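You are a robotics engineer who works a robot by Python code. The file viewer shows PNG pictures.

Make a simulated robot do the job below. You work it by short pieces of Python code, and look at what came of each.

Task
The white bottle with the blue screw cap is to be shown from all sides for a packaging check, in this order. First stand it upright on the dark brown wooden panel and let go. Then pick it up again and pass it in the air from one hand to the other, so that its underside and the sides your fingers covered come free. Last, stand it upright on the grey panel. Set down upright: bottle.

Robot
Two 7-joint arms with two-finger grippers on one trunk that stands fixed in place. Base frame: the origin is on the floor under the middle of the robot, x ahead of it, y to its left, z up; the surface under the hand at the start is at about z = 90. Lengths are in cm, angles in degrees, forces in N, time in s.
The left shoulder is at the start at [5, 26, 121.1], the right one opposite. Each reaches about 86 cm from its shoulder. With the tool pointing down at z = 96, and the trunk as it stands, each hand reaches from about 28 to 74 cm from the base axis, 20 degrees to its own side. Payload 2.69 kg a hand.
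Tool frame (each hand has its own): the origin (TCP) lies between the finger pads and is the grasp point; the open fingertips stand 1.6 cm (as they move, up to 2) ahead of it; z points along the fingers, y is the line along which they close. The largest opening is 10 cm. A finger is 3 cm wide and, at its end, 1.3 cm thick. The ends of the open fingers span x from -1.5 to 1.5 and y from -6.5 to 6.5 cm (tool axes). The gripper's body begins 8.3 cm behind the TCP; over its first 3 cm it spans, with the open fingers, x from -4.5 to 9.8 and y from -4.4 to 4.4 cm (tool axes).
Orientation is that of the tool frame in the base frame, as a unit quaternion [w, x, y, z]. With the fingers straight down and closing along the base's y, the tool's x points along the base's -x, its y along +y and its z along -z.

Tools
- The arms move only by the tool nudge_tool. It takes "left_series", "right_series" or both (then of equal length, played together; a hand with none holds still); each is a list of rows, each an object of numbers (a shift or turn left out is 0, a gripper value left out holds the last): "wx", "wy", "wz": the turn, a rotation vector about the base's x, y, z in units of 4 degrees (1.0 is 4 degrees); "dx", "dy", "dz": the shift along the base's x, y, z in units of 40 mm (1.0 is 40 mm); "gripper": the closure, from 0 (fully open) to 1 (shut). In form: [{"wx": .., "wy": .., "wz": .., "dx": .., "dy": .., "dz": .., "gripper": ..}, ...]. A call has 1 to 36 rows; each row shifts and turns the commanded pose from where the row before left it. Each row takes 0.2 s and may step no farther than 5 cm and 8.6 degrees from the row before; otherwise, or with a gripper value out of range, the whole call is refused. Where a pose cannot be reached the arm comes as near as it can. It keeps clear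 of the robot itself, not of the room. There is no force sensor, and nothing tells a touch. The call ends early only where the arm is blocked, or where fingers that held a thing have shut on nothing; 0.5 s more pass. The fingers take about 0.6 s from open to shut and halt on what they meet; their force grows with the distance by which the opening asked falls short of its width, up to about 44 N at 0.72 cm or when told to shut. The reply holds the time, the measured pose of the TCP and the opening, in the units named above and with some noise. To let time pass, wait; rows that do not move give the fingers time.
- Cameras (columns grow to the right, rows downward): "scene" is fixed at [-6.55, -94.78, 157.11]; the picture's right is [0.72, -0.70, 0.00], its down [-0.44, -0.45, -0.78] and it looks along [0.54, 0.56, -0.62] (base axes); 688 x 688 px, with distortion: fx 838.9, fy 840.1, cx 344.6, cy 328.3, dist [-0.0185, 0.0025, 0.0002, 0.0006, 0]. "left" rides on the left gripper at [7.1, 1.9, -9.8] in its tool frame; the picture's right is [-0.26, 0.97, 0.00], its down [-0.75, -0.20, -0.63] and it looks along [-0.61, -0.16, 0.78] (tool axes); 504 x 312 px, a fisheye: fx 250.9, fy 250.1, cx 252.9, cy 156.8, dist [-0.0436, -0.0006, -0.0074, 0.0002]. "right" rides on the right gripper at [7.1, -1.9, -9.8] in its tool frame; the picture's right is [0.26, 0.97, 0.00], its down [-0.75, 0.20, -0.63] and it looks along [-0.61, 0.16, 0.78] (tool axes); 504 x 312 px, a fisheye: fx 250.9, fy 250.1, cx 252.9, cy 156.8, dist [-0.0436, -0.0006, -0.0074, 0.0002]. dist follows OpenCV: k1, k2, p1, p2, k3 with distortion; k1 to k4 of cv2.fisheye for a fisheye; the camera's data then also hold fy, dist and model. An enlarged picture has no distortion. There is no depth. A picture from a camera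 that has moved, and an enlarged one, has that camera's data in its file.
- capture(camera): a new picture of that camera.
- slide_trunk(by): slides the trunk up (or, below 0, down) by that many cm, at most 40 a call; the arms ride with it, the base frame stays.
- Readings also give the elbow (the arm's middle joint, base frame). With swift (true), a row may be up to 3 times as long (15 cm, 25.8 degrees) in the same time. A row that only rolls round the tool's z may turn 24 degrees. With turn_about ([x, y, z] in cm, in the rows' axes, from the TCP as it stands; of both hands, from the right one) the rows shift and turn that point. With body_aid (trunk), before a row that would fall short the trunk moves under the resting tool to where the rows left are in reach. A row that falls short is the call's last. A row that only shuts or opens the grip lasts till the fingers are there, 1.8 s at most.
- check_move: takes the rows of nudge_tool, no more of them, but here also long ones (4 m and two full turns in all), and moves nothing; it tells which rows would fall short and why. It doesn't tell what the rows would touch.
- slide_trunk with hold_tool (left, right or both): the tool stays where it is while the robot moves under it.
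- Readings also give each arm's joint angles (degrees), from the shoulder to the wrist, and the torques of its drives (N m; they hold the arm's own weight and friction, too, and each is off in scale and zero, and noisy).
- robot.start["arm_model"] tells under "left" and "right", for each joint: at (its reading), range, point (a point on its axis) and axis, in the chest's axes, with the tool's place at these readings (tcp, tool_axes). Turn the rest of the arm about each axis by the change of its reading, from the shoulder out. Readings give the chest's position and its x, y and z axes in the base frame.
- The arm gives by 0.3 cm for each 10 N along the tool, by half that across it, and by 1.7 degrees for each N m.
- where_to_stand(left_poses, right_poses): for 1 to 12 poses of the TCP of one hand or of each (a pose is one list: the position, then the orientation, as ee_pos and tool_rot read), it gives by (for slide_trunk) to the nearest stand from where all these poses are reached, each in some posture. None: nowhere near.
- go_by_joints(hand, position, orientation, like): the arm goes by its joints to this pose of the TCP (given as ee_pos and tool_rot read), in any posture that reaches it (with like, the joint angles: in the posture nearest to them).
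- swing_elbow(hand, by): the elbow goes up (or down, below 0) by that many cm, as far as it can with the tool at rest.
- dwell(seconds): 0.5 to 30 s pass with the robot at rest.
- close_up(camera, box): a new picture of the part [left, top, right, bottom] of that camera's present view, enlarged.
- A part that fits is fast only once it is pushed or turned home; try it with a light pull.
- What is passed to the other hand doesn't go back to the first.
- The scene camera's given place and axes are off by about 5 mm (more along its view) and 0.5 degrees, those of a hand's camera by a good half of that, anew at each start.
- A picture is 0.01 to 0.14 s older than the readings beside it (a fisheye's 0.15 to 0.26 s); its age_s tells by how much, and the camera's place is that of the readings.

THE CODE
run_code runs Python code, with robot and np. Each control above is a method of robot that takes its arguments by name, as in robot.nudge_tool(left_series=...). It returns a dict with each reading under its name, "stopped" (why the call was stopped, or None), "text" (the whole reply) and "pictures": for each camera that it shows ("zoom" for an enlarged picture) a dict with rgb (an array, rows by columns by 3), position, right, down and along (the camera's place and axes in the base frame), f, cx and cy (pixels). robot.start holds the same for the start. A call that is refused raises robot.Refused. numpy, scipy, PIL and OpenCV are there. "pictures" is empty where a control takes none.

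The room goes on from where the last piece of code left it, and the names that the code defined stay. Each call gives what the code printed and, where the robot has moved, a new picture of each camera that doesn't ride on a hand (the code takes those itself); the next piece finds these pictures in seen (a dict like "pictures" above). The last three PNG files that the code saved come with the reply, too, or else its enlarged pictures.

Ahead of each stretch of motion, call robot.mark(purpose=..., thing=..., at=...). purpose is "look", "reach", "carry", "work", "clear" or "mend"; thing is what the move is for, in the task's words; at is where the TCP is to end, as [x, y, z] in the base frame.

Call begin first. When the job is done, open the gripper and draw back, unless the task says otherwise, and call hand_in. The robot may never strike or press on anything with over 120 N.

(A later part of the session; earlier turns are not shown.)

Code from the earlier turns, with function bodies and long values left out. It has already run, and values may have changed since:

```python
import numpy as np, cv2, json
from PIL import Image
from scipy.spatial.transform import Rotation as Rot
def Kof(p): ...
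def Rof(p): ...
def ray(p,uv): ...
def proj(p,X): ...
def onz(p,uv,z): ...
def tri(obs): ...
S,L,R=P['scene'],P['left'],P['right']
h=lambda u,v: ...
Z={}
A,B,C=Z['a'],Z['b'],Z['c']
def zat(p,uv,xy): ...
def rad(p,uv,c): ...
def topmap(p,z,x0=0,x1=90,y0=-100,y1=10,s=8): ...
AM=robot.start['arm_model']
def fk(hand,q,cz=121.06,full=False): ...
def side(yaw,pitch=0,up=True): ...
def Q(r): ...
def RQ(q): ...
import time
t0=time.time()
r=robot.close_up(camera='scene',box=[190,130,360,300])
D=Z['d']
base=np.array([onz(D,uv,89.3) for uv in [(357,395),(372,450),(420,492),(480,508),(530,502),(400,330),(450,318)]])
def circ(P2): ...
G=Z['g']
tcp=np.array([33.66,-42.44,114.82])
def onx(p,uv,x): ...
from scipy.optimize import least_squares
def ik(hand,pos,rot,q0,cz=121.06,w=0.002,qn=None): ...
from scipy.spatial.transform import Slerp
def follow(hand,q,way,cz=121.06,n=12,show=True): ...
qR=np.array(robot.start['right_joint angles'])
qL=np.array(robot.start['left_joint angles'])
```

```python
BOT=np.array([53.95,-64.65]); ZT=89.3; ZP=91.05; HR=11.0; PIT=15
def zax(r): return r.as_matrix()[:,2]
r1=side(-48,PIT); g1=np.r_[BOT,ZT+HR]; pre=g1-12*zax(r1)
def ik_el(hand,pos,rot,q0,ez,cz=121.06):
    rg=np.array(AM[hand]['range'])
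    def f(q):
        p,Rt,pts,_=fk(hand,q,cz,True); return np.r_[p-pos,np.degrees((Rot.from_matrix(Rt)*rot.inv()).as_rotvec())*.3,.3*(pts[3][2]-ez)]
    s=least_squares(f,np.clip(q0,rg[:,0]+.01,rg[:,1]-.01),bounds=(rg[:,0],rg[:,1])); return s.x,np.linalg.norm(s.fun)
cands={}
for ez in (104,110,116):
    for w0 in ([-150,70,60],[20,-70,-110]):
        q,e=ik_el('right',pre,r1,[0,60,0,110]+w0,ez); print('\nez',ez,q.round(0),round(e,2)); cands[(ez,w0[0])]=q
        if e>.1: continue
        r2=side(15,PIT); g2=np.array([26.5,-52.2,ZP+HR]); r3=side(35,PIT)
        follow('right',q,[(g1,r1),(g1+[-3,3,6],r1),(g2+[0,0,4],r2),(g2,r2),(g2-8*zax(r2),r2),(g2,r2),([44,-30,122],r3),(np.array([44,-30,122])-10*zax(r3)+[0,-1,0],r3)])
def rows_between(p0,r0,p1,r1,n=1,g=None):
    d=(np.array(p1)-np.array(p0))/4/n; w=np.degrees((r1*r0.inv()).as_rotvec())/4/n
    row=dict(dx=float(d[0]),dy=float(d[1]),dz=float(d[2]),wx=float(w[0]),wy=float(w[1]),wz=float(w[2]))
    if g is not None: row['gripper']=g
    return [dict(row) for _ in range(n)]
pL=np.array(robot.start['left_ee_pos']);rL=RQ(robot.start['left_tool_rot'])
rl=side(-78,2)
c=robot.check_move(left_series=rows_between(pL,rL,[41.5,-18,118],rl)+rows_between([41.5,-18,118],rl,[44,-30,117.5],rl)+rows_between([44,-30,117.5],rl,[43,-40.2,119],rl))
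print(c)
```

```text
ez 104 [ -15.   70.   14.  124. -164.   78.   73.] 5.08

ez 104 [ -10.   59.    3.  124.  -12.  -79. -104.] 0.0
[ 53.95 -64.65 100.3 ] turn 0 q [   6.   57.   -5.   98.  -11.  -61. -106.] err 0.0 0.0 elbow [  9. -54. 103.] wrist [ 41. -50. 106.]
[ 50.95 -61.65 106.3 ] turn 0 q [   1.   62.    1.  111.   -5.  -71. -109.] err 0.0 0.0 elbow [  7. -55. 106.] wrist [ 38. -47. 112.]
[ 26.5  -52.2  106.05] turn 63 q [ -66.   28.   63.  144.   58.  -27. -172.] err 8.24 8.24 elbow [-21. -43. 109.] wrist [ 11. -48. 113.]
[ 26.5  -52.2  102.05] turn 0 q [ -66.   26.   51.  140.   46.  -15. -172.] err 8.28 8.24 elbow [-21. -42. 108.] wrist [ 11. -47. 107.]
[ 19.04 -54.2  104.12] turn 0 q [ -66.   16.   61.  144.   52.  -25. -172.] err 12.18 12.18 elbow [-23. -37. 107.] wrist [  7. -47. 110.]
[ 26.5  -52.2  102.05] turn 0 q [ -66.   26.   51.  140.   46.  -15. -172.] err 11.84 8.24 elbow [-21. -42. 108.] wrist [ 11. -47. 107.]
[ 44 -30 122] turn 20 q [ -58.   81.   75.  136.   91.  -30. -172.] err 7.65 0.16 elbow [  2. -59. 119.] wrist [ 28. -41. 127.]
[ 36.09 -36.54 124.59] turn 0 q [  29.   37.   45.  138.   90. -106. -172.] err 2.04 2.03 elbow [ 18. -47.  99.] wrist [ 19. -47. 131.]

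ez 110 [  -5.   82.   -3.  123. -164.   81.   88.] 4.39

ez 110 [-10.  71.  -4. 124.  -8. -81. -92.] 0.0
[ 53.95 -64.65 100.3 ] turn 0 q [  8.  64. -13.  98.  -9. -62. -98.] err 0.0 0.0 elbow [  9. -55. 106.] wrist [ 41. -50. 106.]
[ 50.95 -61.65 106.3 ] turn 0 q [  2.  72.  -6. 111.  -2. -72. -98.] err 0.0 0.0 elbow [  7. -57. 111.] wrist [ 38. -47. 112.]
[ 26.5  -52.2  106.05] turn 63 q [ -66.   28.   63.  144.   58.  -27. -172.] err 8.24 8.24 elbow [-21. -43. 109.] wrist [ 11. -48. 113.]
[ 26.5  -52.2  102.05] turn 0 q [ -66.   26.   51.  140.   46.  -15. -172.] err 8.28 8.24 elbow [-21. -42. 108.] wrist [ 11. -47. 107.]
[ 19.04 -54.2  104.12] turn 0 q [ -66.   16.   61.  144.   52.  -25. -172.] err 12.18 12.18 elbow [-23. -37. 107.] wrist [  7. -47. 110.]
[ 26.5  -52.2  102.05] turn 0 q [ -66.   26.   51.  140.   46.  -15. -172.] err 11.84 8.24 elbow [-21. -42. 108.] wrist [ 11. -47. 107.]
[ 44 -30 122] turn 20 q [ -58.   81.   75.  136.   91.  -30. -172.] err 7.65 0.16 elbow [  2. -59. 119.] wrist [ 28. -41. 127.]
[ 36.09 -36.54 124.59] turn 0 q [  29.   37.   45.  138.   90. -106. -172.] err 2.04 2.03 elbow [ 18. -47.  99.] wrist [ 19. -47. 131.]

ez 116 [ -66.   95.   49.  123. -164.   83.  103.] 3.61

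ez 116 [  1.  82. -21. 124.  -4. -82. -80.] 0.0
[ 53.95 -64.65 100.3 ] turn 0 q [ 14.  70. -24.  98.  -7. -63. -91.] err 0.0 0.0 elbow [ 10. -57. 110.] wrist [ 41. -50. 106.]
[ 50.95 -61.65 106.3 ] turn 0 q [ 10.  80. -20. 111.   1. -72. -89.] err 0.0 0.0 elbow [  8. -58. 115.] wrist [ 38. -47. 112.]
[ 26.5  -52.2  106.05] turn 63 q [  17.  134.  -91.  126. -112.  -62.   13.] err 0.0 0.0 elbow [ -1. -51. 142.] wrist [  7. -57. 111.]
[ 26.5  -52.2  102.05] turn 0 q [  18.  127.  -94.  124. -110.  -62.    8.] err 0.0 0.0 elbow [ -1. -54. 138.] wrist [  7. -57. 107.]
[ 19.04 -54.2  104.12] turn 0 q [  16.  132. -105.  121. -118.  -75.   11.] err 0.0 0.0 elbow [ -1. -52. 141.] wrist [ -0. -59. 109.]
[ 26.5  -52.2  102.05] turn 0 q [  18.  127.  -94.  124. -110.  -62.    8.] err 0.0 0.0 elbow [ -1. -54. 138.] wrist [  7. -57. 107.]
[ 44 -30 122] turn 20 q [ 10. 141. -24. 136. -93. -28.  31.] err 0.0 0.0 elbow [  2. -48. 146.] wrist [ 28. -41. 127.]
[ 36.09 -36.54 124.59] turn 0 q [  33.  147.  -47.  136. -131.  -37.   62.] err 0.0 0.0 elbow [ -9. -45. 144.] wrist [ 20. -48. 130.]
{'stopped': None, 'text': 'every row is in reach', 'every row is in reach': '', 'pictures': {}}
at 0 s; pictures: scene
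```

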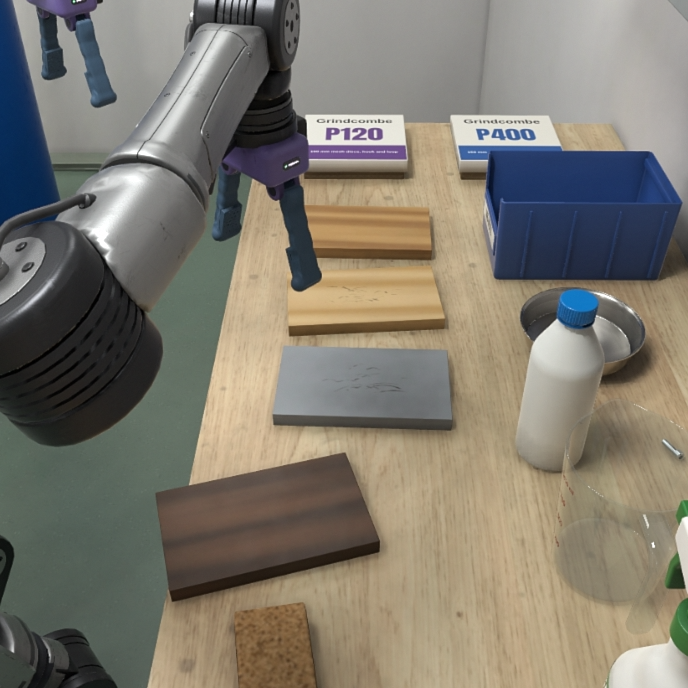

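```python
pR=np.array(robot.start['right_ee_pos']);rR=RQ(robot.start['right_tool_rot'])
HR=11.3
def route(PIT,y1,y2,y3):
    r1=side(y1,PIT,False); g1=np.r_[BOT,ZT+HR]; pre=g1-11*zax(r1)
    r2=side(y2,PIT,False); g2=np.array([26,-52,ZP+HR]); r3=side(y3,PIT,False); g3=np.array([44,-30,121])
    return [(pre,r1),(g1,r1),(g1+[-3,3,6],r1),(g2+[0,0,4],r2),(g2,r2),(g2-8*zax(r2),r2),(g2,r2),(g3,r3),(g3-10*zax(r3),r3)]
for cfg in [(35,-45,5,30),(35,-45,20,30),(40,-42,15,30),(30,-42,20,35)]:
    print(cfg); w=route(*cfg); follow('right',qR,w)
    rows=[];p,r=pR,rR
    for P1,r1 in w: rows+=rows_between(p,r,P1,r1); p,r=P1,r1
    print(robot.check_move(right_series=rows)['text'])
```

```text
(35, -45, 5, 30)
[ 47.58 -58.28 106.91] turn 70 q [  -0.   68.   10.  118. -155.   84. -117.] err 0.0 0.0 elbow [  7. -57. 109.] wrist [ 36. -46. 119.]
[ 53.95 -64.65 100.6 ] turn 0 q [  14.   62.   -5.   96. -161.   69. -124.] err 0.0 0.0 elbow [ 11. -55. 106.] wrist [ 42. -53. 112.]
[ 50.95 -61.65 106.6 ] turn 0 q [  10.   68.    2.  108. -155.   79. -122.] err 0.0 0.0 elbow [  9. -57. 109.] wrist [ 39. -50. 118.]
[ 26.   -52.   106.35] turn 50 q [ -66.   35.   80.  144. -105.   58. -172.] err 4.51 4.51 elbow [-18. -47. 110.] wrist [ 12. -49. 120.]
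[ 26.   -52.   102.35] turn 0 q [ -66.   32.   69.  144. -115.   51. -172.] err 4.78 4.78 elbow [-19. -45. 109.] wrist [ 12. -48. 116.]
[ 19.47 -52.57 106.94] turn 0 q [ -66.   30.   91.  144.  -94.   70. -172.] err 7.27 7.27 elbow [-20. -44. 110.] wrist [  9. -50. 123.]
[ 26.   -52.   102.35] turn 0 q [ -66.   32.   69.  144. -115.   51. -172.] err 7.1 4.78 elbow [-19. -45. 109.] wrist [ 12. -48. 116.]
[ 44 -30 121] turn 25 q [ -62.   91.   88.  133.  -88.   55. -161.] err 4.18 0.0 elbow [  7. -59. 122.] wrist [ 29. -38. 133.]
[ 36.91 -34.1  126.74] turn 0 q [ -53.   81.   97.  133.  -72.   71. -168.] err 0.0 0.0 elbow [  2. -59. 119.] wrist [ 22. -42. 138.]
right hand would fall short: row 6, 9 (row 6: joint 2 at its end (1 is at the shoulder); short by 3.7 cm and 0.0 degrees; another posture of the arm reaches the last pose; with body_aid the robot looks for a place from which the rows are in reach)
(35, -45, 20, 30)
[ 47.58 -58.28 106.91] turn 70 q [  -0.   68.   10.  118. -155.   84. -117.] err 0.0 0.0 elbow [  7. -57. 109.] wrist [ 36. -46. 119.]
[ 53.95 -64.65 100.6 ] turn 0 q [  14.   62.   -5.   96. -161.   69. -124.] err 0.0 0.0 elbow [ 11. -55. 106.] wrist [ 42. -53. 112.]
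[ 50.95 -61.65 106.6 ] turn 0 q [  10.   68.    2.  108. -155.   79. -122.] err 0.0 0.0 elbow [  9. -57. 109.] wrist [ 39. -50. 118.]
[ 26.   -52.   106.35] turn 65 q [ -66.   40.   81.  144. -102.   62. -172.] err 8.29 8.29 elbow [-17. -49. 111.] wrist [ 14. -48. 121.]
[ 26.   -52.   102.35] turn 0 q [ -66.   38.   70.  144. -113.   56. -172.] err 8.57 8.57 elbow [-17. -48. 110.] wrist [ 14. -48. 117.]
[ 19.84 -54.24 106.94] turn 0 q [ -66.   34.   91.  144.  -94.   73. -172.] err 10.98 10.98 elbow [-19. -46. 110.] wrist [ 10. -49. 124.]
[ 26.   -52.   102.35] turn 0 q [ -66.   38.   70.  144. -113.   56. -172.] err 10.79 8.57 elbow [-17. -48. 110.] wrist [ 14. -48. 117.]
[ 44 -30 121] turn 10 q [ -38.   91.   63.  133.  -88.   55. -161.] err 7.61 0.0 elbow [  7. -59. 122.] wrist [ 29. -38. 133.]
[ 36.91 -34.1  126.74] turn 0 q [ -28.   81.   75.  133.  -74.   74. -167.] err 0.0 0.0 elbow [  4. -59. 118.] wrist [ 22. -42. 138.]
right hand would fall short: row 6, 9 (row 6: joint 2 at its end (1 is at the shoulder); short by 0.7 cm and 0.0 degrees; another posture of the arm reaches the last pose; with body_aid the robot looks for a place from which the rows are in reach)
(40, -42, 15, 30)
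[ 47.69 -59.01 107.67] turn 64 q [   0.   70.   13.  115. -146.   83. -123.] err 0.0 0.0 elbow [  7. -57. 110.] wrist [ 36. -49. 121.]
[ 53.95 -64.65 100.6 ] turn 0 q [  16.   63.   -4.   94. -153.   69. -130.] err 0.0 0.0 elbow [ 11. -55. 107.] wrist [ 42. -54. 114.]
[ 50.95 -61.65 106.6 ] turn 0 q [  12.   69.    3.  106. -147.   79. -127.] err 0.0 0.0 elbow [  9. -57. 110.] wrist [ 39. -51. 120.]
[ 26.   -52.   106.35] turn 57 q [ -66.   41.   83.  143. -101.   66. -172.] err 6.59 6.59 elbow [-16. -49. 111.] wrist [ 14. -49. 122.]
[ 26.   -52.   102.35] turn 0 q [ -66.   39.   72.  143. -111.   60. -172.] err 6.88 6.88 elbow [-17. -48. 111.] wrist [ 14. -48. 118.]
[ 20.08 -53.59 107.49] turn 0 q [ -66.   35.   93.  144.  -93.   77. -172.] err 8.91 8.91 elbow [-19. -47. 111.] wrist [ 10. -49. 125.]
[ 26.   -52.   102.35] turn 0 q [ -66.   39.   72.  143. -111.   60. -172.] err 8.76 6.88 elbow [-17. -48. 111.] wrist [ 14. -48. 118.]
[ 44 -30 121] turn 15 q [ -39.   94.   65.  130.  -85.   60. -161.] err 6.02 0.0 elbow [  8. -59. 124.] wrist [ 30. -38. 134.]
[ 37.37 -33.83 127.43] turn 0 q [ -29.   87.   75.  130.  -72.   78. -166.] err 0.0 0.0 elbow [  5. -59. 121.] wrist [ 24. -42. 141.]
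right hand would fall short: row 6, 8, 9 (row 6: joint 2 at its end (1 is at the shoulder); short by 3.6 cm and 0.0 degrees; another posture of the arm reaches the last pose; with body_aid the robot looks for a place from which the rows are in reach)
(30, -42, 20, 35)
[ 46.87 -58.28 106.1 ] turn 72 q [  -7.   60.   18.  121. -164.   79. -124.] err 0.0 0.0 elbow [  5. -55. 105.] wrist [ 34. -46. 116.]
[ 53.95 -64.65 100.6 ] turn 0 q [   8.   64.   -4.   98. -164.   62. -120.] err 0.0 0.0 elbow [  9. -56. 107.] wrist [ 41. -53. 111.]
[ 50.95 -61.65 106.6 ] turn 0 q [   1.   70.    6.  110. -158.   71. -118.] err 0.0 0.0 elbow [  7. -57. 110.] wrist [ 38. -50. 117.]
[ 26.   -52.   106.35] turn 62 q [ -66.   38.   79.  144. -104.   56. -172.] err 8.72 8.72 elbow [-18. -48. 111.] wrist [ 13. -48. 120.]
[ 26.   -52.   102.35] turn 0 q [ -66.   35.   67.  144. -117.   49. -172.] err 8.97 8.97 elbow [-18. -46. 110.] wrist [ 13. -48. 115.]
[ 19.49 -54.37 106.35] turn 0 q [ -66.   31.   88.  144.  -96.   67. -172.] err 11.72 11.72 elbow [-20. -45. 110.] wrist [  9. -49. 122.]
[ 26.   -52.   102.35] turn 0 q [ -66.   35.   67.  144. -117.   49. -172.] err 11.51 8.97 elbow [-18. -46. 110.] wrist [ 13. -48. 115.]
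[ 44 -30 121] turn 15 q [  -5.   85.   30.  132.  -85.   52. -170.] err 8.14 0.0 elbow [  7. -59. 119.] wrist [ 29. -40. 131.]
[ 36.91 -34.97 126.  ] turn 0 q [  22.   61.   36.  132.  -81.   93. -172.] err 0.01 0.0 elbow [ 12. -55. 108.] wrist [ 22. -45. 136.]
right hand would fall short: row 9 (row 9: joint 2, 5 at its end (1 is at the shoulder); short by 0.6 cm and 0.0 degrees; another posture of the arm reaches the last pose; with body_aid the robot looks for a place from which the rows are in reach)
at 0 s; pictures: scene
```

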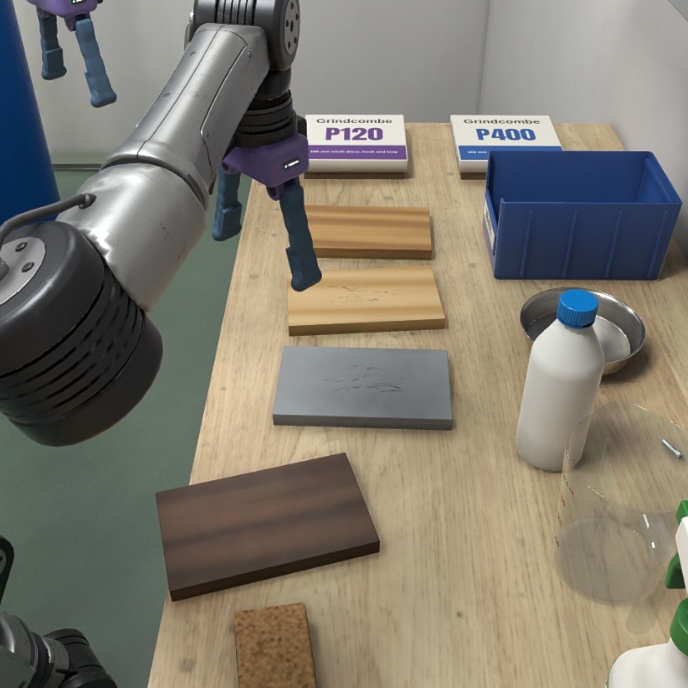

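```python
def hdir(y): return np.array([np.cos(np.radians(y)),np.sin(np.radians(y)),0])
def route(PIT,y1,y2,y3,g2xy=(26.5,-52.3),g3=(45,-32,120),up=False):
    r1=side(y1,PIT,up); g1=np.r_[BOT,ZT+HR]; pre=g1-10*hdir(y1)+[0,0,3]
    r2=side(y2,PIT,up); g2=np.r_[g2xy,ZP+HR]; r3=side(y3,PIT,up); g3=np.array(g3,float)
    return [(pre,r1),(g1,r1),(g1+[-3,3,6],r1),(g2+[0,0,4],r2),(g2,r2),(g2-7*hdir(y2),r2),(g2,r2),(g2+[0,0,5],r2),(g3,r3),(g3-10*hdir(y3),r3),(np.array([33,-52,124]),side(y3+5,PIT,up))]
def chk(hand,p,r,w,n=3):
    rows=[]
    for P1,r1 in w: rows+=rows_between(p,r,P1,r1,n); p,r=P1,r1
    return robot.check_move(**{hand+'_series':rows})['text']
t0=time.time()
for PIT in (25,30,35):
  for y2,y3 in ((10,20),(25,30),(40,40),(55,45)):
    print(PIT,y2,y3,chk('right',pR,rR,route(PIT,-42,y2,y3))[:170])
print(time.time()-t0)
# swivel map
def swivel(hand,pos,rot,cz=121.06):
    sh=np.array(AM[hand]['point'][1])+[0,0,cz]; W=np.array(pos)-20.5*zax(rot); n=(W-sh)/np.linalg.norm(W-sh)
    u=np.array([0,0,1.])-n*n[2];u/=np.linalg.norm(u); v=np.cross(n,u)*(1 if hand=='right' else -1)
    for a in (0,20,40,60,80,100,120,140):
        e=u*np.cos(np.radians(a))+v*np.sin(np.radians(a)); best=None
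        for q0 in ([0,120,-40,120,-90,60,-100],[0,60,0,120,-90,60,-100]):
            def f(q):
                p,Rt,pts,_=fk(hand,q,cz,True); d=pts[3]-sh; d-=n*(d@n)
                return np.r_[p-pos,np.degrees((Rot.from_matrix(Rt)*rot.inv()).as_rotvec())*.3,20*(d/np.linalg.norm(d)-e)]
            s=least_squares(f,q0)
            if best is None or s.cost<best.cost-1e-6: best=s
        q=best.x.copy(); q=(q+180)%360-180
        if q[0]<-66 or q[0]>114: q[0]+=180;q[1]=180-q[1];q[2]+=180
        if q[5]<0: q[4]+=180;q[5]*=-1;q[6]+=180
        q=(q+180)%360-180
        print('  ',a,q.round(0),fk(hand,q,cz,True)[2][3].round(0))
w=route(32,-42,30,30)
for i in (0,1,4,5,8,9):
    print(w[i][0]); swivel('right',*w[i])
```

```text
25 10 20 right hand would fall short: row 3, 4, 5, 12, 13, 14, 15, 16, 17, 18, 19, 20, 21, 22, 23, 24, 25, 26, 29, 30, 31, 32, 33 (row 3: joint 5 at its end (1 is at the shoulder)
25 25 30 right hand would fall short: row 3, 4, 5, 11, 12, 13, 14, 15, 16, 17, 18, 19, 20, 21, 22, 23, 24, 25, 26, 27, 29, 30, 31, 32, 33 (row 3: joint 5 at its end (1 is at the s
25 40 40 right hand would fall short: row 3, 4, 5, 11, 12, 13, 14, 15, 16, 17, 18, 19, 20, 21, 22, 23, 24, 25, 26, 27, 28, 29, 30, 31, 32, 33 (row 3: joint 5 at its end (1 is at t
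25 55 45 right hand would fall short: row 3, 4, 5, 11, 12, 13, 14, 15, 16, 17, 18, 19, 20, 21, 22, 23, 24, 25, 26, 27, 28, 29, 30, 31, 32, 33 (row 3: joint 5 at its end (1 is at t
30 10 20 right hand would fall short: row 30, 31, 32, 33 (row 30: joint 2, 4 at its end (1 is at the shoulder); short by 3.1 cm and 0.0 degrees; another posture of the arm reaches
30 25 30 every row is in reach
30 40 40 every row is in reach
30 55 45 every row is in reach
35 10 20 right hand would fall short: row 29, 30, 31, 32, 33 (row 29: joint 2, 5 at its end (1 is at the shoulder); short by 2.3 cm and 1.0 degrees; another posture of the arm rea
35 25 30 right hand would fall short: row 30, 31, 32, 33 (row 30: joint 2, 5 at its end (1 is at the shoulder); short by 1.0 cm and 0.0 degrees; another posture of the arm reaches
35 40 40 every row is in reach
35 55 45 every row is in reach
9.764738082885742
[ 46.52 -57.96 103.6 ]
   0 [ -36.  157.  -28.  121. -171.   40.   -3.] [ 24. -40. 144.]
   20 [ -28.  142.  -22.  121. -162.   45.  -29.] [ 18. -47. 143.]
   40 [ -19.  126.  -17.  121. -156.   51.  -51.] [ 13. -53. 138.]
   60 [  -9.  109.  -17.  121. -155.   58.  -70.] [  8. -57. 131.]
   80 [  46.   94.  -60.  121. -156.   66.  -89.] [  5. -59. 122.]
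   100 [ -22.   75.   18.  121. -159.   73. -106.] [  4. -58. 113.]
   120 [  -9.   59.   17.  121. -164.   78. -123.] [  4. -54. 104.]
   140 [  -0.   42.   21.  121. -171.   82. -141.] [  7. -49.  97.]
[ 53.95 -64.65 100.6 ]
   0 [ -48.  151.  -24.   97. -171.   30.   -5.] [ 27. -43. 139.]
   20 [ -42.  137.  -13.   97. -160.   34.  -33.] [ 22. -49. 137.]
   40 [ -39.  122.   -2.   97. -154.   40.  -57.] [ 18. -54. 133.]
   60 [ -43.  108.   15.   97. -153.   46.  -77.] [ 14. -57. 127.]
   80 [  82.   83.  -98.   97. -154.   53.  -94.] [ 11. -59. 120.]
   100 [  15.   74.  -18.   97. -158.   60. -111.] [  9. -58. 112.]
   120 [   9.   59.    1.   97. -163.   65. -127.] [ 10. -54. 105.]
   140 [  12.   45.   12.   97. -170.   68. -143.] [ 12. -50.  99.]
[ 26.5  -52.3  102.35]
   0 [-10. 137. -76. 119.  62.  65.  17.] [  9. -50. 143.]
   20 [ 14. 133. -82. 119.  46.  51.  30.] [  0. -51. 142.]
   40 [ 39. 132. -90. 119.  22.  41.  50.] [ -8. -52. 137.]
   60 [ 64. 133. -98. 119.  -9.  39.  77.] [-14. -51. 130.]
   80 [  88.  136. -104.  119.  -37.   46.  101.] [-18. -50. 122.]
   100 [ 109.  141. -108.  119.  -56.   59.  116.] [-18. -48. 112.]
   120 [-51.  33.  71. 119. -69.  74. 125.] [-15. -46. 104.]
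   140 [-32.  28.  72. 119. -80.  91. 129.] [ -9. -43.  97.]
[ 20.44 -55.8  102.35]
   0 [ -1. 134. -89. 113.  52.  70.  19.] [  5. -51. 142.]
   20 [ 23. 134. -95. 113.  35.  58.  33.] [ -4. -51. 141.]
   40 [  46.  136. -100.  113.   13.   51.   52.] [-11. -50. 136.]
   60 [  68.  140. -103.  113.  -11.   51.   74.] [-17. -49. 130.]
   80 [  88.  143. -104.  113.  -34.   57.   93.] [-20. -47. 121.]
   100 [ 108.  147. -104.  113.  -51.   69.  107.] [-20. -45. 113.]
   120 [-54.  29.  78. 113. -64.  83. 116.] [-17. -44. 104.]
   140 [-36.  26.  81. 113. -75.  99. 122.] [-12. -42.  97.]
[ 45. -32. 120.]
   0 [ -6. 176. -30. 131.  87.  48.  51.] [ 10. -29. 154.]
   20 [  2. 160. -23. 131.  76.  29.  56.] [  6. -38. 152.]
   40 [  9. 143. -18. 131.  44.  13.  81.] [  3. -46. 147.]
   60 [ 16. 126. -14. 131. -48.  14. 167.] [  2. -53. 140.]
   80 [  25.  109.  -13.  131.  -77.   31. -171.] [  3. -57. 131.]
   100 [  98.   93.  -77.  131.  -88.   49. -167.] [  5. -59. 122.]
   120 [  17.   73.   13.  131.  -95.   67. -167.] [ 10. -58. 113.]
   140 [  27.   55.   13.  131. -102.   86. -170.] [ 15. -53. 105.]
[ 36.34 -37.   120.  ]
   0 [ -1. 178. -50. 137.  74.  60.  47.] [  7. -29. 154.]
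   20 [ 12. 166. -44. 137.  62.  43.  56.] [ -0. -35. 152.]
   40 [ 25. 152. -41. 137.  38.  28.  77.] [ -6. -43. 148.]
   60 [ 40. 138. -42. 137.  -8.  23. 120.] [ -9. -49. 140.]
   80 [ 60. 125. -49. 137. -48.  32. 157.] [-10. -54. 131.]
   100 [ 91. 115. -68. 137. -67.  48. 173.] [ -7. -57. 122.]
   120 [ -39.   73. -106. -123.  106.   68.  172.] [ -2. -57. 113.]
   140 [   3.   64. -135. -123.   96.   85.  176.] [  4. -55. 105.]
at 0 s; pictures: scene
```

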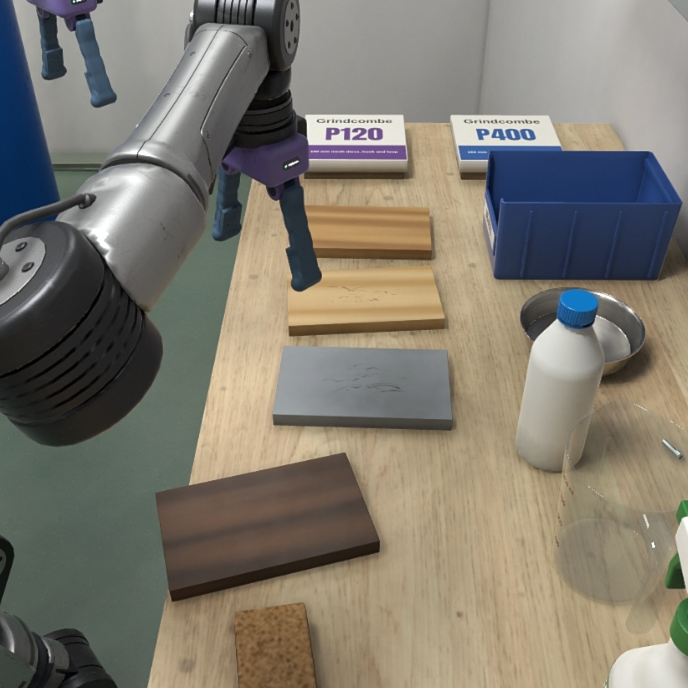

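```python
def first(PIT,y1,pre,n=4):
    sl=Slerp([0,1],Rot.concatenate([rR,side(y1,PIT,False)]))
    return [(pR+(pre-pR)*s, sl(s)*Rot.from_rotvec([0,0,np.pi*s])) for s in np.linspace(0,1,n+1)[1:]]
for PIT in (28,32,35):
  for y2,y3 in ((10,20),(20,25),(25,30),(35,35),(45,40)):
    w=route(PIT,-41,y2,y3,up=True); w=first(PIT,-41,w[0][0])+w[1:]
    print(PIT,y2,y3,chk('right',pR,rR,w,2)[:200])
w=route(32,-41,30,30,up=True); w=first(32,-41,w[0][0])+w[1:]
follow('right',qR,w)
for yl in (-70,-75,-80):
  for pl in (0,5):
    rl=side(yl,pl); g=np.array([45,-32,115.2])
    wl=[(g-12*hdir(yl),rl),(g,rl),([43,-39.5,117],rl),([43,-40,117],rl),([43,-40.3,117],rl),([43,-40.6,117],rl)]
    print(yl,pl,chk('left',pL,rL,wl,3)[:200])
    if pl==5: follow('left',qL,wl)
```

```text
28 10 20 right hand would fall short: row 26 (row 26: joint 4 at its end (1 is at the shoulder); short by 3.6 cm and 0.0 degrees; another posture of the arm reaches the last pose; with body_aid the robot looks
28 20 25 every row is in reach
28 25 30 every row is in reach
28 35 35 every row is in reach
28 45 40 every row is in reach
32 10 20 right hand would fall short: row 26 (row 26: joint 4 at its end (1 is at the shoulder); short by 1.8 cm and 0.0 degrees; another posture of the arm reaches the last pose; with body_aid the robot looks
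32 20 25 every row is in reach
32 25 30 every row is in reach
32 35 35 every row is in reach
32 45 40 every row is in reach
35 10 20 every row is in reach
35 20 25 every row is in reach
35 25 30 every row is in reach
35 35 35 every row is in reach
35 45 40 every row is in reach
[ 36.86 -46.34 112.01] turn 56 q [  9.  82.  17. 123. -95. 108. -96.] err 0.0 0.0 elbow [  7. -59. 118.] wrist [ 32. -44. 132.]
[ 40.04 -50.25 109.21] turn 56 q [   3.   67.   24.  126. -122.  107.  -53.] err 0.0 0.0 elbow [  8. -57. 109.] wrist [ 31. -45. 127.]
[ 43.22 -54.17 106.41] turn 56 q [   4.   49.   24.  126. -150.  100.  -15.] err 0.0 0.0 elbow [  8. -51. 100.] wrist [ 32. -46. 121.]
[ 46.4  -58.09 103.6 ] turn 56 q [  -9.   56.   19.  121. -164.   78.   54.] err 0.0 0.0 elbow [  4. -54. 103.] wrist [ 33. -47. 114.]
[ 53.95 -64.65 100.6 ] turn 0 q [   9.   57.    4.   97. -164.   65.   49.] err 0.0 0.0 elbow [ 10. -54. 104.] wrist [ 41. -53. 111.]
[ 50.95 -61.65 106.6 ] turn 0 q [   5.   61.   11.  109. -159.   76.   50.] err 0.0 0.0 elbow [  8. -55. 105.] wrist [ 38. -50. 117.]
[ 26.5  -52.3  106.35] turn 71 q [-35.  33.  76. 120. -75.  90. -45.] err 0.0 0.0 elbow [-10. -46.  99.] wrist [ 11. -61. 117.]
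[ 26.5  -52.3  102.35] turn 0 q [-35.  29.  72. 119. -78.  88. -51.] err 0.0 0.0 elbow [-11. -44.  98.] wrist [ 11. -61. 113.]
[ 20.44 -55.8  102.35] turn 0 q [-39.  26.  81. 113. -73.  96. -59.] err 0.0 0.0 elbow [-13. -42.  99.] wrist [  5. -64. 113.]
[ 26.5  -52.3  102.35] turn 0 q [-35.  29.  72. 119. -78.  88. -51.] err 0.0 0.0 elbow [-11. -44.  98.] wrist [ 11. -61. 113.]
[ 26.5  -52.3  107.35] turn 0 q [-35.  34.  77. 121. -74.  90. -44.] err 0.0 0.0 elbow [-10. -46.  99.] wrist [ 11. -61. 118.]
[ 45. -32. 120.] turn 0 q [-26.  87.  49. 131. -89.  52.  13.] err 0.0 0.0 elbow [  6. -59. 120.] wrist [ 30. -41. 131.]
[ 36.34 -37.   120.  ] turn 0 q [-24.  64.  64. 137. -81.  75.   2.] err 0.0 0.0 elbow [  1. -56. 109.] wrist [ 21. -46. 131.]
[ 33 -52 124] turn 5 q [-20.  64.  76. 109. -68.  96. -24.] err 0.0 0.0 elbow [  1. -56. 109.] wrist [ 19. -62. 135.]
-70 0 every row is in reach
-70 5 left hand would fall short: row 18 (row 18: joint 2, 5 at its end (1 is at the shoulder); short by 0.4 cm and 0.0 degrees; no clear posture reaches the last pose from here; it does with the tool turne
[ 40.9  -20.72 115.2 ] turn 130 q [  56.    6.  -67.  111. -154.   38.   31.] err 0.0 0.0 elbow [ 33.  27. 103.] wrist [ 34.  -2. 117.]
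[ 45.  -32.  115.2] turn 0 q [  62.  -12.  -69.   84. -153.   29.   28.] err 0.0 0.0 elbow [ 33.  17. 107.] wrist [ 38. -13. 117.]
[ 43.  -39.5 117. ] turn 0 q [  75.  -23.  -79.   69. -162.   24.   52.] err 0.0 0.0 elbow [ 34.  11. 114.] wrist [ 36. -20. 119.]
[ 43 -40 117] turn 0 q [  80.  -23.  -84.   68. -164.   22.   62.] err 0.19 0.19 elbow [ 34.  11. 116.] wrist [ 36. -21. 119.]
[ 43.  -40.3 117. ] turn 0 q [  82.  -23.  -86.   68. -164.   22.   64.] err 0.43 0.43 elbow [ 34.  11. 117.] wrist [ 36. -21. 119.]
[ 43.  -40.6 117. ] turn 0 q [  83.  -23.  -86.   67. -164.   21.   66.] err 0.69 0.69 elbow [ 34.  11. 117.] wrist [ 36. -21. 119.]
-75 0 every row is in reach
-75 5 every row is in reach
[ 41.89 -20.41 115.2 ] turn 127 q [  60.    8.  -68.  108. -141.   31.   23.] err 0.0 0.0 elbow [ 34.  29. 105.] wrist [ 37.  -1. 117.]
[ 45.  -32.  115.2] turn 0 q [  65.  -10.  -71.   82. -140.   24.   20.] err 0.0 0.0 elbow [ 34.  18. 108.] wrist [ 40. -12. 117.]
[ 43.  -39.5 117. ] turn 0 q [  72.  -23.  -75.   67. -145.   21.   29.] err 0.0 0.0 elbow [ 33.  11. 112.] wrist [ 38. -20. 119.]
[ 43 -40 117] turn 0 q [  77.  -23.  -80.   66. -148.   18.   40.] err 0.0 0.0 elbow [ 34.  11. 115.] wrist [ 38. -20. 119.]
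[ 43.  -40.3 117. ] turn 0 q [  82.  -23.  -86.   65. -155.   15.   55.] err 0.0 0.0 elbow [ 34.  11. 117.] wrist [ 38. -21. 119.]
[ 43.  -40.6 117. ] turn 0 q [  86.  -23.  -90.   65. -163.   14.   70.] err 0.22 0.22 elbow [ 35.  11. 119.] wrist [ 38. -21. 119.]
-80 0 every row is in reach
-80 5 every row is in reach
[ 42.92 -20.18 115.2 ] turn 124 q [  65.   11.  -71.  104. -125.   23.   13.] err 0.01 0.0 elbow [ 35.  30. 108.] wrist [ 39.  -0. 117.]
[ 45.  -32.  115.2] turn 0 q [  70.   -9.  -75.   79. -122.   18.    9.] err 0.0 0.0 elbow [ 36.  19. 111.] wrist [ 41. -12. 117.]
[ 43.  -39.5 117. ] turn 0 q [  73.  -22.  -75.   65. -123.   17.    9.] err 0.0 0.0 elbow [ 34.  12. 113.] wrist [ 39. -19. 119.]
[ 43 -40 117] turn 0 q [  75.  -23.  -77.   63. -122.   15.   12.] err 0.0 0.0 elbow [ 34.  11. 114.] wrist [ 39. -20. 119.]
[ 43.  -40.3 117. ] turn 0 q [  79.  -23.  -82.   62. -124.   12.   19.] err 0.0 0.0 elbow [ 34.  11. 116.] wrist [ 39. -20. 119.]
[ 43.  -40.6 117. ] turn 0 q [  86.  -23.  -90.   62. -139.    7.   45.] err 0.07 0.07 elbow [ 35.  11. 119.] wrist [ 39. -20. 119.]
at 0 s; pictures: scene
```

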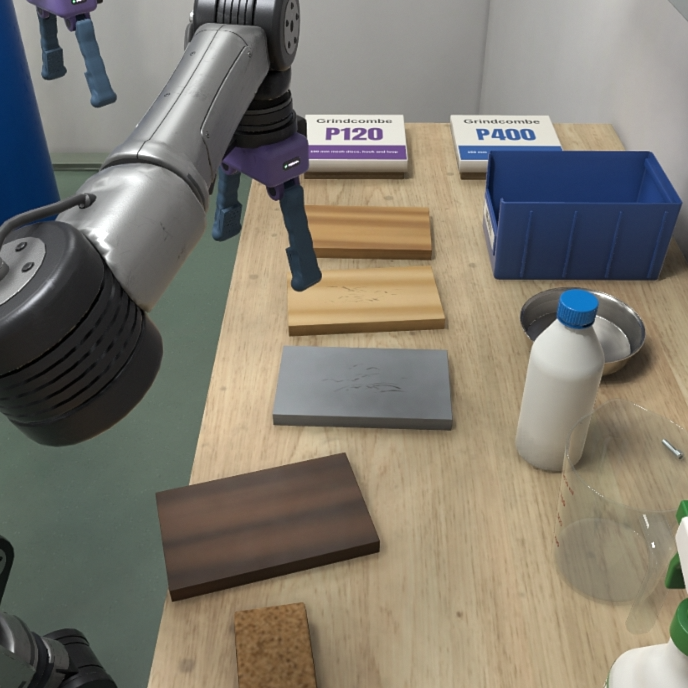

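```python
PIT=32;Y1=-41
r1=side(Y1,PIT); g1=np.r_[BOT,ZT+HR]; pre=g1-10*hdir(Y1)+[0,0,3.5]
qpre,e=ik_el('right',pre,r1,[0,105,-25,121,-155,60,105],128); print(qpre,e)
for s in np.linspace(0,1,9):
    p,Rt,pts,_=fk('right',qR+(qpre-qR)*s,full=True)
    tips=[p+Rt@np.array(v) for v in ([0,6.5,1.6],[0,-6.5,1.6],[9.8,0,-8.3])]
    print(p,pts[3].round(0),[(round(np.linalg.norm(t[:2]-BOT),1),round(t[2],1)) for t in tips])
w=route(32,-41,30,30,up=True); follow('right',qpre,w[1:])
```

```text
[   3.66  103.38  -24.11  120.86 -154.18   59.77  101.18] 5.6348947812073946e-14
[ 33.62 -42.42 114.81] [  6. -58. 129.] [(np.float64(35.2), np.float64(113.2)), (np.float64(25.7), np.float64(113.2)), (np.float64(37.4), np.float64(123.1))]
[ 36.16 -45.16 112.51] [  7. -58. 129.] [(np.float64(28.5), np.float64(110.6)), (np.float64(25.4), np.float64(111.2)), (np.float64(37.0), np.float64(119.4))]
[ 38.37 -48.   110.58] [  7. -58. 129.] [(np.float64(21.3), np.float64(109.4)), (np.float64(25.1), np.float64(108.7)), (np.float64(34.2), np.float64(115.9))]
[ 40.29 -50.76 109.01] [  7. -58. 128.] [(np.float64(14.9), np.float64(109.3)), (np.float64(23.8), np.float64(105.8)), (np.float64(29.7), np.float64(113.5))]
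[ 41.96 -53.26 107.77] [  7. -58. 128.] [(np.float64(10.3), np.float64(109.7)), (np.float64(21.2), np.float64(103.1)), (np.float64(24.4), np.float64(113.0))]
[ 43.39 -55.33 106.79] [  7. -58. 128.] [(np.float64(8.6), np.float64(109.7)), (np.float64(17.8), np.float64(101.4)), (np.float64(19.4), np.float64(114.1))]
[ 44.63 -56.88 105.93] [  7. -58. 128.] [(np.float64(9.3), np.float64(108.7)), (np.float64(14.5), np.float64(101.0)), (np.float64(15.3), np.float64(115.9))]
[ 45.64 -57.8  105.08] [  6. -58. 128.] [(np.float64(10.4), np.float64(106.4)), (np.float64(12.1), np.float64(101.8)), (np.float64(12.5), np.float64(117.1))]
[ 46.4  -58.09 104.1 ] [  6. -58. 128.] [(np.float64(10.8), np.float64(103.3)), (np.float64(10.8), np.float64(103.3)), (np.float64(11.8), np.float64(116.8))]
[ 53.95 -64.65 100.6 ] turn 0 q [  15.   75.  -18.   97. -157.   58.   69.] err 0.0 0.0 elbow [  9. -58. 113.] wrist [ 41. -53. 111.]
[ 50.95 -61.65 106.6 ] turn 0 q [  10.   89.  -15.  109. -149.   63.   78.] err 0.0 0.0 elbow [  7. -59. 120.] wrist [ 38. -50. 117.]
[ 26.5  -52.3  106.35] turn 71 q [  41.  137.  -86.  120. -164.  -43.   60.] err 0.0 0.0 elbow [-10. -50. 138.] wrist [ 11. -61. 117.]
[ 26.5  -52.3  102.35] turn 0 q [  43.  132.  -91.  119. -164.  -40.   55.] err 0.0 0.0 elbow [ -9. -52. 136.] wrist [ 11. -61. 113.]
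[ 20.44 -55.8  102.35] turn 0 q [  43.  136.  -99.  113. -164.  -52.   49.] err 0.0 0.0 elbow [-11. -50. 137.] wrist [  5. -64. 113.]
[ 26.5  -52.3  102.35] turn 0 q [  42.  132.  -91.  119. -162.  -40.   53.] err 0.0 0.0 elbow [ -9. -52. 136.] wrist [ 11. -61. 113.]
[ 26.5  -52.3  107.35] turn 0 q [  39.  139.  -84.  121. -162.  -44.   59.] err 0.0 0.0 elbow [ -9. -49. 140.] wrist [ 11. -61. 118.]
[ 45. -32. 120.] turn 0 q [  10.  142.  -17.  131. -144.  -12.   88.] err 0.0 0.0 elbow [  3. -47. 146.] wrist [ 30. -41. 131.]
[ 36.34 -37.   120.  ] turn 0 q [  31.  147.  -41.  137. -157.  -24.   91.] err 0.0 0.0 elbow [ -7. -45. 145.] wrist [ 21. -46. 131.]
[ 33 -52 124] turn 5 q [  31.  146.  -55.  109. -164.  -58.   86.] err 0.0 0.0 elbow [ -7. -46. 144.] wrist [ 19. -62. 135.]
at 0 s; pictures: none, as the robot has not moved
```

```python
robot.mark(purpose='reach',thing='white bottle with the blue screw cap',at=[float(v) for v in g1])
st=robot.go_by_joints(hand='right',position=[float(v) for v in pre],orientation=Q(r1),like=[float(v) for v in qpre])
print(st['text'])
PROF=[(0,3.3),(0.5,3.62),(6,3.62),(13,3.62),(17.6,1.8),(20,1.78)]
def overlay(p,base,name,axis=(0,0,1),s=2,extra=None):
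    im=cv2.resize(p['rgb'],None,fx=s,fy=s,interpolation=cv2.INTER_CUBIC)
    a=np.array(axis,float);a/=np.linalg.norm(a);u=np.cross(a,[1,0,0]);u/=np.linalg.norm(u);v=np.cross(a,u)
    t=np.linspace(0,2*np.pi,48)
    if base is not None:
      for z,r in PROF:
        for x,y in proj(p,np.array(base)+z*a+r*(np.outer(np.cos(t),u)+np.outer(np.sin(t),v))):
            if abs(x)<3000 and abs(y)<3000: cv2.circle(im,(int(round((x+.5)*s-.5)),int(round((y+.5)*s-.5))),1,(255,0,0),-1)
    if extra is not None:
        for x,y in proj(p,extra):
            if abs(x)<3000 and abs(y)<3000: cv2.circle(im,(int(round((x+.5)*s-.5)),int(round((y+.5)*s-.5))),3,(0,255,0),-1)
    Image.fromarray(im).save(name)
R1=robot.capture(camera='right')['pictures']['right']
overlay(R1,np.r_[BOT,ZT],'r1.png',s=3)
```

```text
t: 5.3
left_ee_pos: [37.49, -3.4, 118.74]
left_tool_rot: [0.0, -0.001, 1.0, 0.0]
left_width: 9.99
left_joint angles: [115.6, 7.8, -86.2, 93.8, -64.1, 95.1, -91.8]
left_joint torques: [16.46, 3.27, 4.91, -2.42, 0.06, 0.03, -0.03]
left_elbow: [34.42, 28.47, 135.44]
right_ee_pos: [46.36, -58.06, 104.11]
right_tool_rot: [0.171, 0.82, -0.306, 0.452]
right_width: 9.99
right_joint angles: [6.7, 101.8, -26.0, 120.8, -153.9, 60.5, 99.0]
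right_joint torques: [4.65, 12.79, 7.73, -0.49, -0.84, 0.14, -0.15]
right_elbow: [6.6, -58.42, 126.91]
trunk travel left (down, up): [-26.9, 5.3]
chest position: [0.06, -0.06, 121.06]
chest axes: [[1.0, 0.0, 0.0], [0.0, 1.0, 0.0001], [0.0, -0.0001, 1.0]]
at 5 s; pictures: scene, r1.png
```

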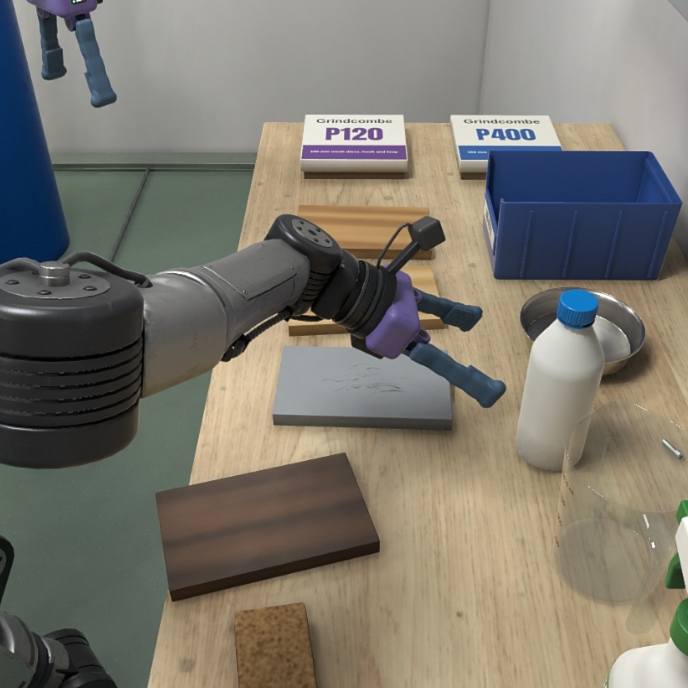

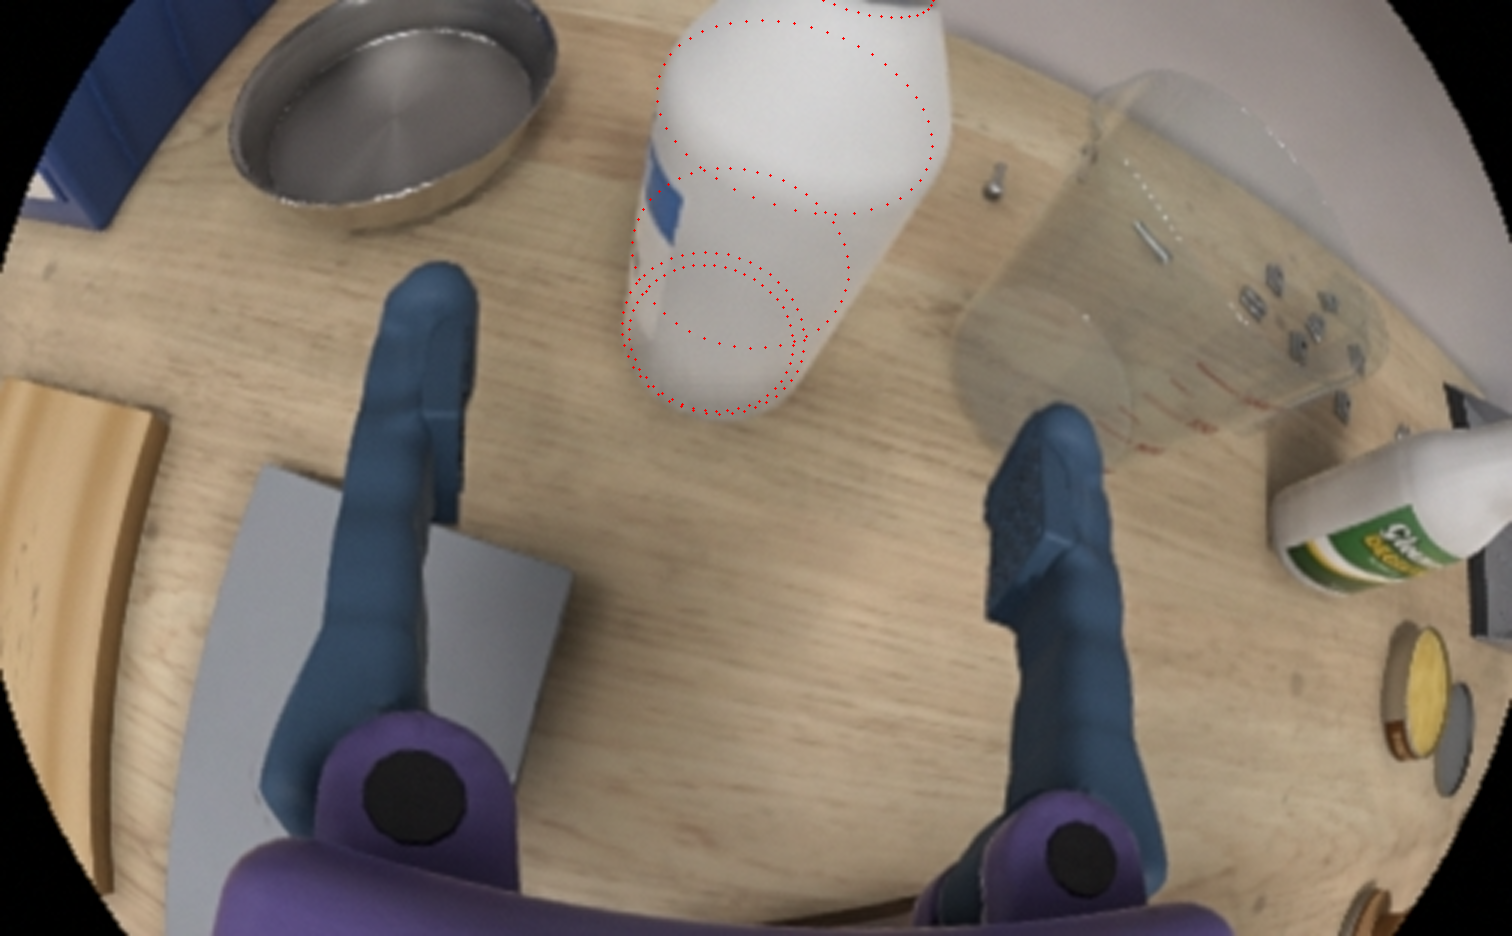

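```python
h3=lambda u,v:((u+.5)/3-.5,(v+.5)/3-.5)
def fitcyl(obs,x0,r=None):
    rs=[ray(p,uv) for p,uv in obs]
    def f(x):
        return [abs((x[0]-o[0])*d[1]-(x[1]-o[1])*d[0])/np.linalg.norm(d[:2])-(x[2] if r is None else r) for o,d in rs]
    s=least_squares(f,np.r_[x0,3.6]); return s.x,s.fun
obs=[(R1,h3(651,130)),(R1,h3(627,290)),(R1,h3(937,185)),(R1,h3(800,380)),(A,(190,300)),(A,(423,320)),(A,(170,410)),(A,(400,430)),(A,(145,560)),(A,(358,600))]
print(fitcyl(obs,BOT)); print(fitcyl(obs[:4],BOT,3.62))
print('grey corners from hand',onz(R1,h3(266,465),91.05),onz(R1,h3(572,573),91.05))
print(tri([(R1,h3(266,465)),(B,(622,61)),(R,h(389,324))]),tri([(R1,h3(572,573)),(B,(631,201)),(L,h(128,316))]))
print('base front',[onz(R1,h3(*uv),89.6) for uv in [(730,418),(670,405),(775,405)]])
def pose(st,hand): return np.array(st[hand+'_ee_pos']),RQ(st[hand+'_tool_rot'])
p,r=pose(st,'right')
z=robot.close_up(camera='scene',box=[340,200,620,480])['pictures']['zoom']
overlay(z,np.r_[53.75,-64.7,ZT],'z1.png',extra=p+r.apply([[0,0,0]]+[[sx*.85,sy*5.85,.95] for sx in(-1,1) for sy in (-1,1)]+[[7.1,-1.9,-9.8]]))
for y2,y3 in ((20,25),(25,30),(30,30),(35,35)): print(chk('right',p,r,route(32,-41,y2,y3,up=True)[1:]))
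```

```text
(array([ 53.71, -64.7 ,   3.66]), array([ 0.08,  0.08,  0.15,  0.01, -0.04, -0.16, -0.04, -0.01, -0.12,
        0.05]))
(array([ 53.41, -64.34,   3.6 ]), array([ 0.  , -0.  ,  0.07, -0.07]))
grey corners from hand [ 56.77 -47.    91.05] [ 48.04 -55.24  91.05]
(array([ 57.19, -46.96,  90.6 ]), [0.2, 0.24, 0.04]) (array([ 48.1 , -55.35,  90.91]), [0.1, 0.22, 0.15])
base front [array([ 50.49, -63.27,  89.6 ]), array([ 52.  , -61.54,  89.6 ]), array([ 50.13, -65.11,  89.6 ])]
every row is in reach
every row is in reach
every row is in reach
every row is in reach
at 5 s; pictures: scene, z1.png
```

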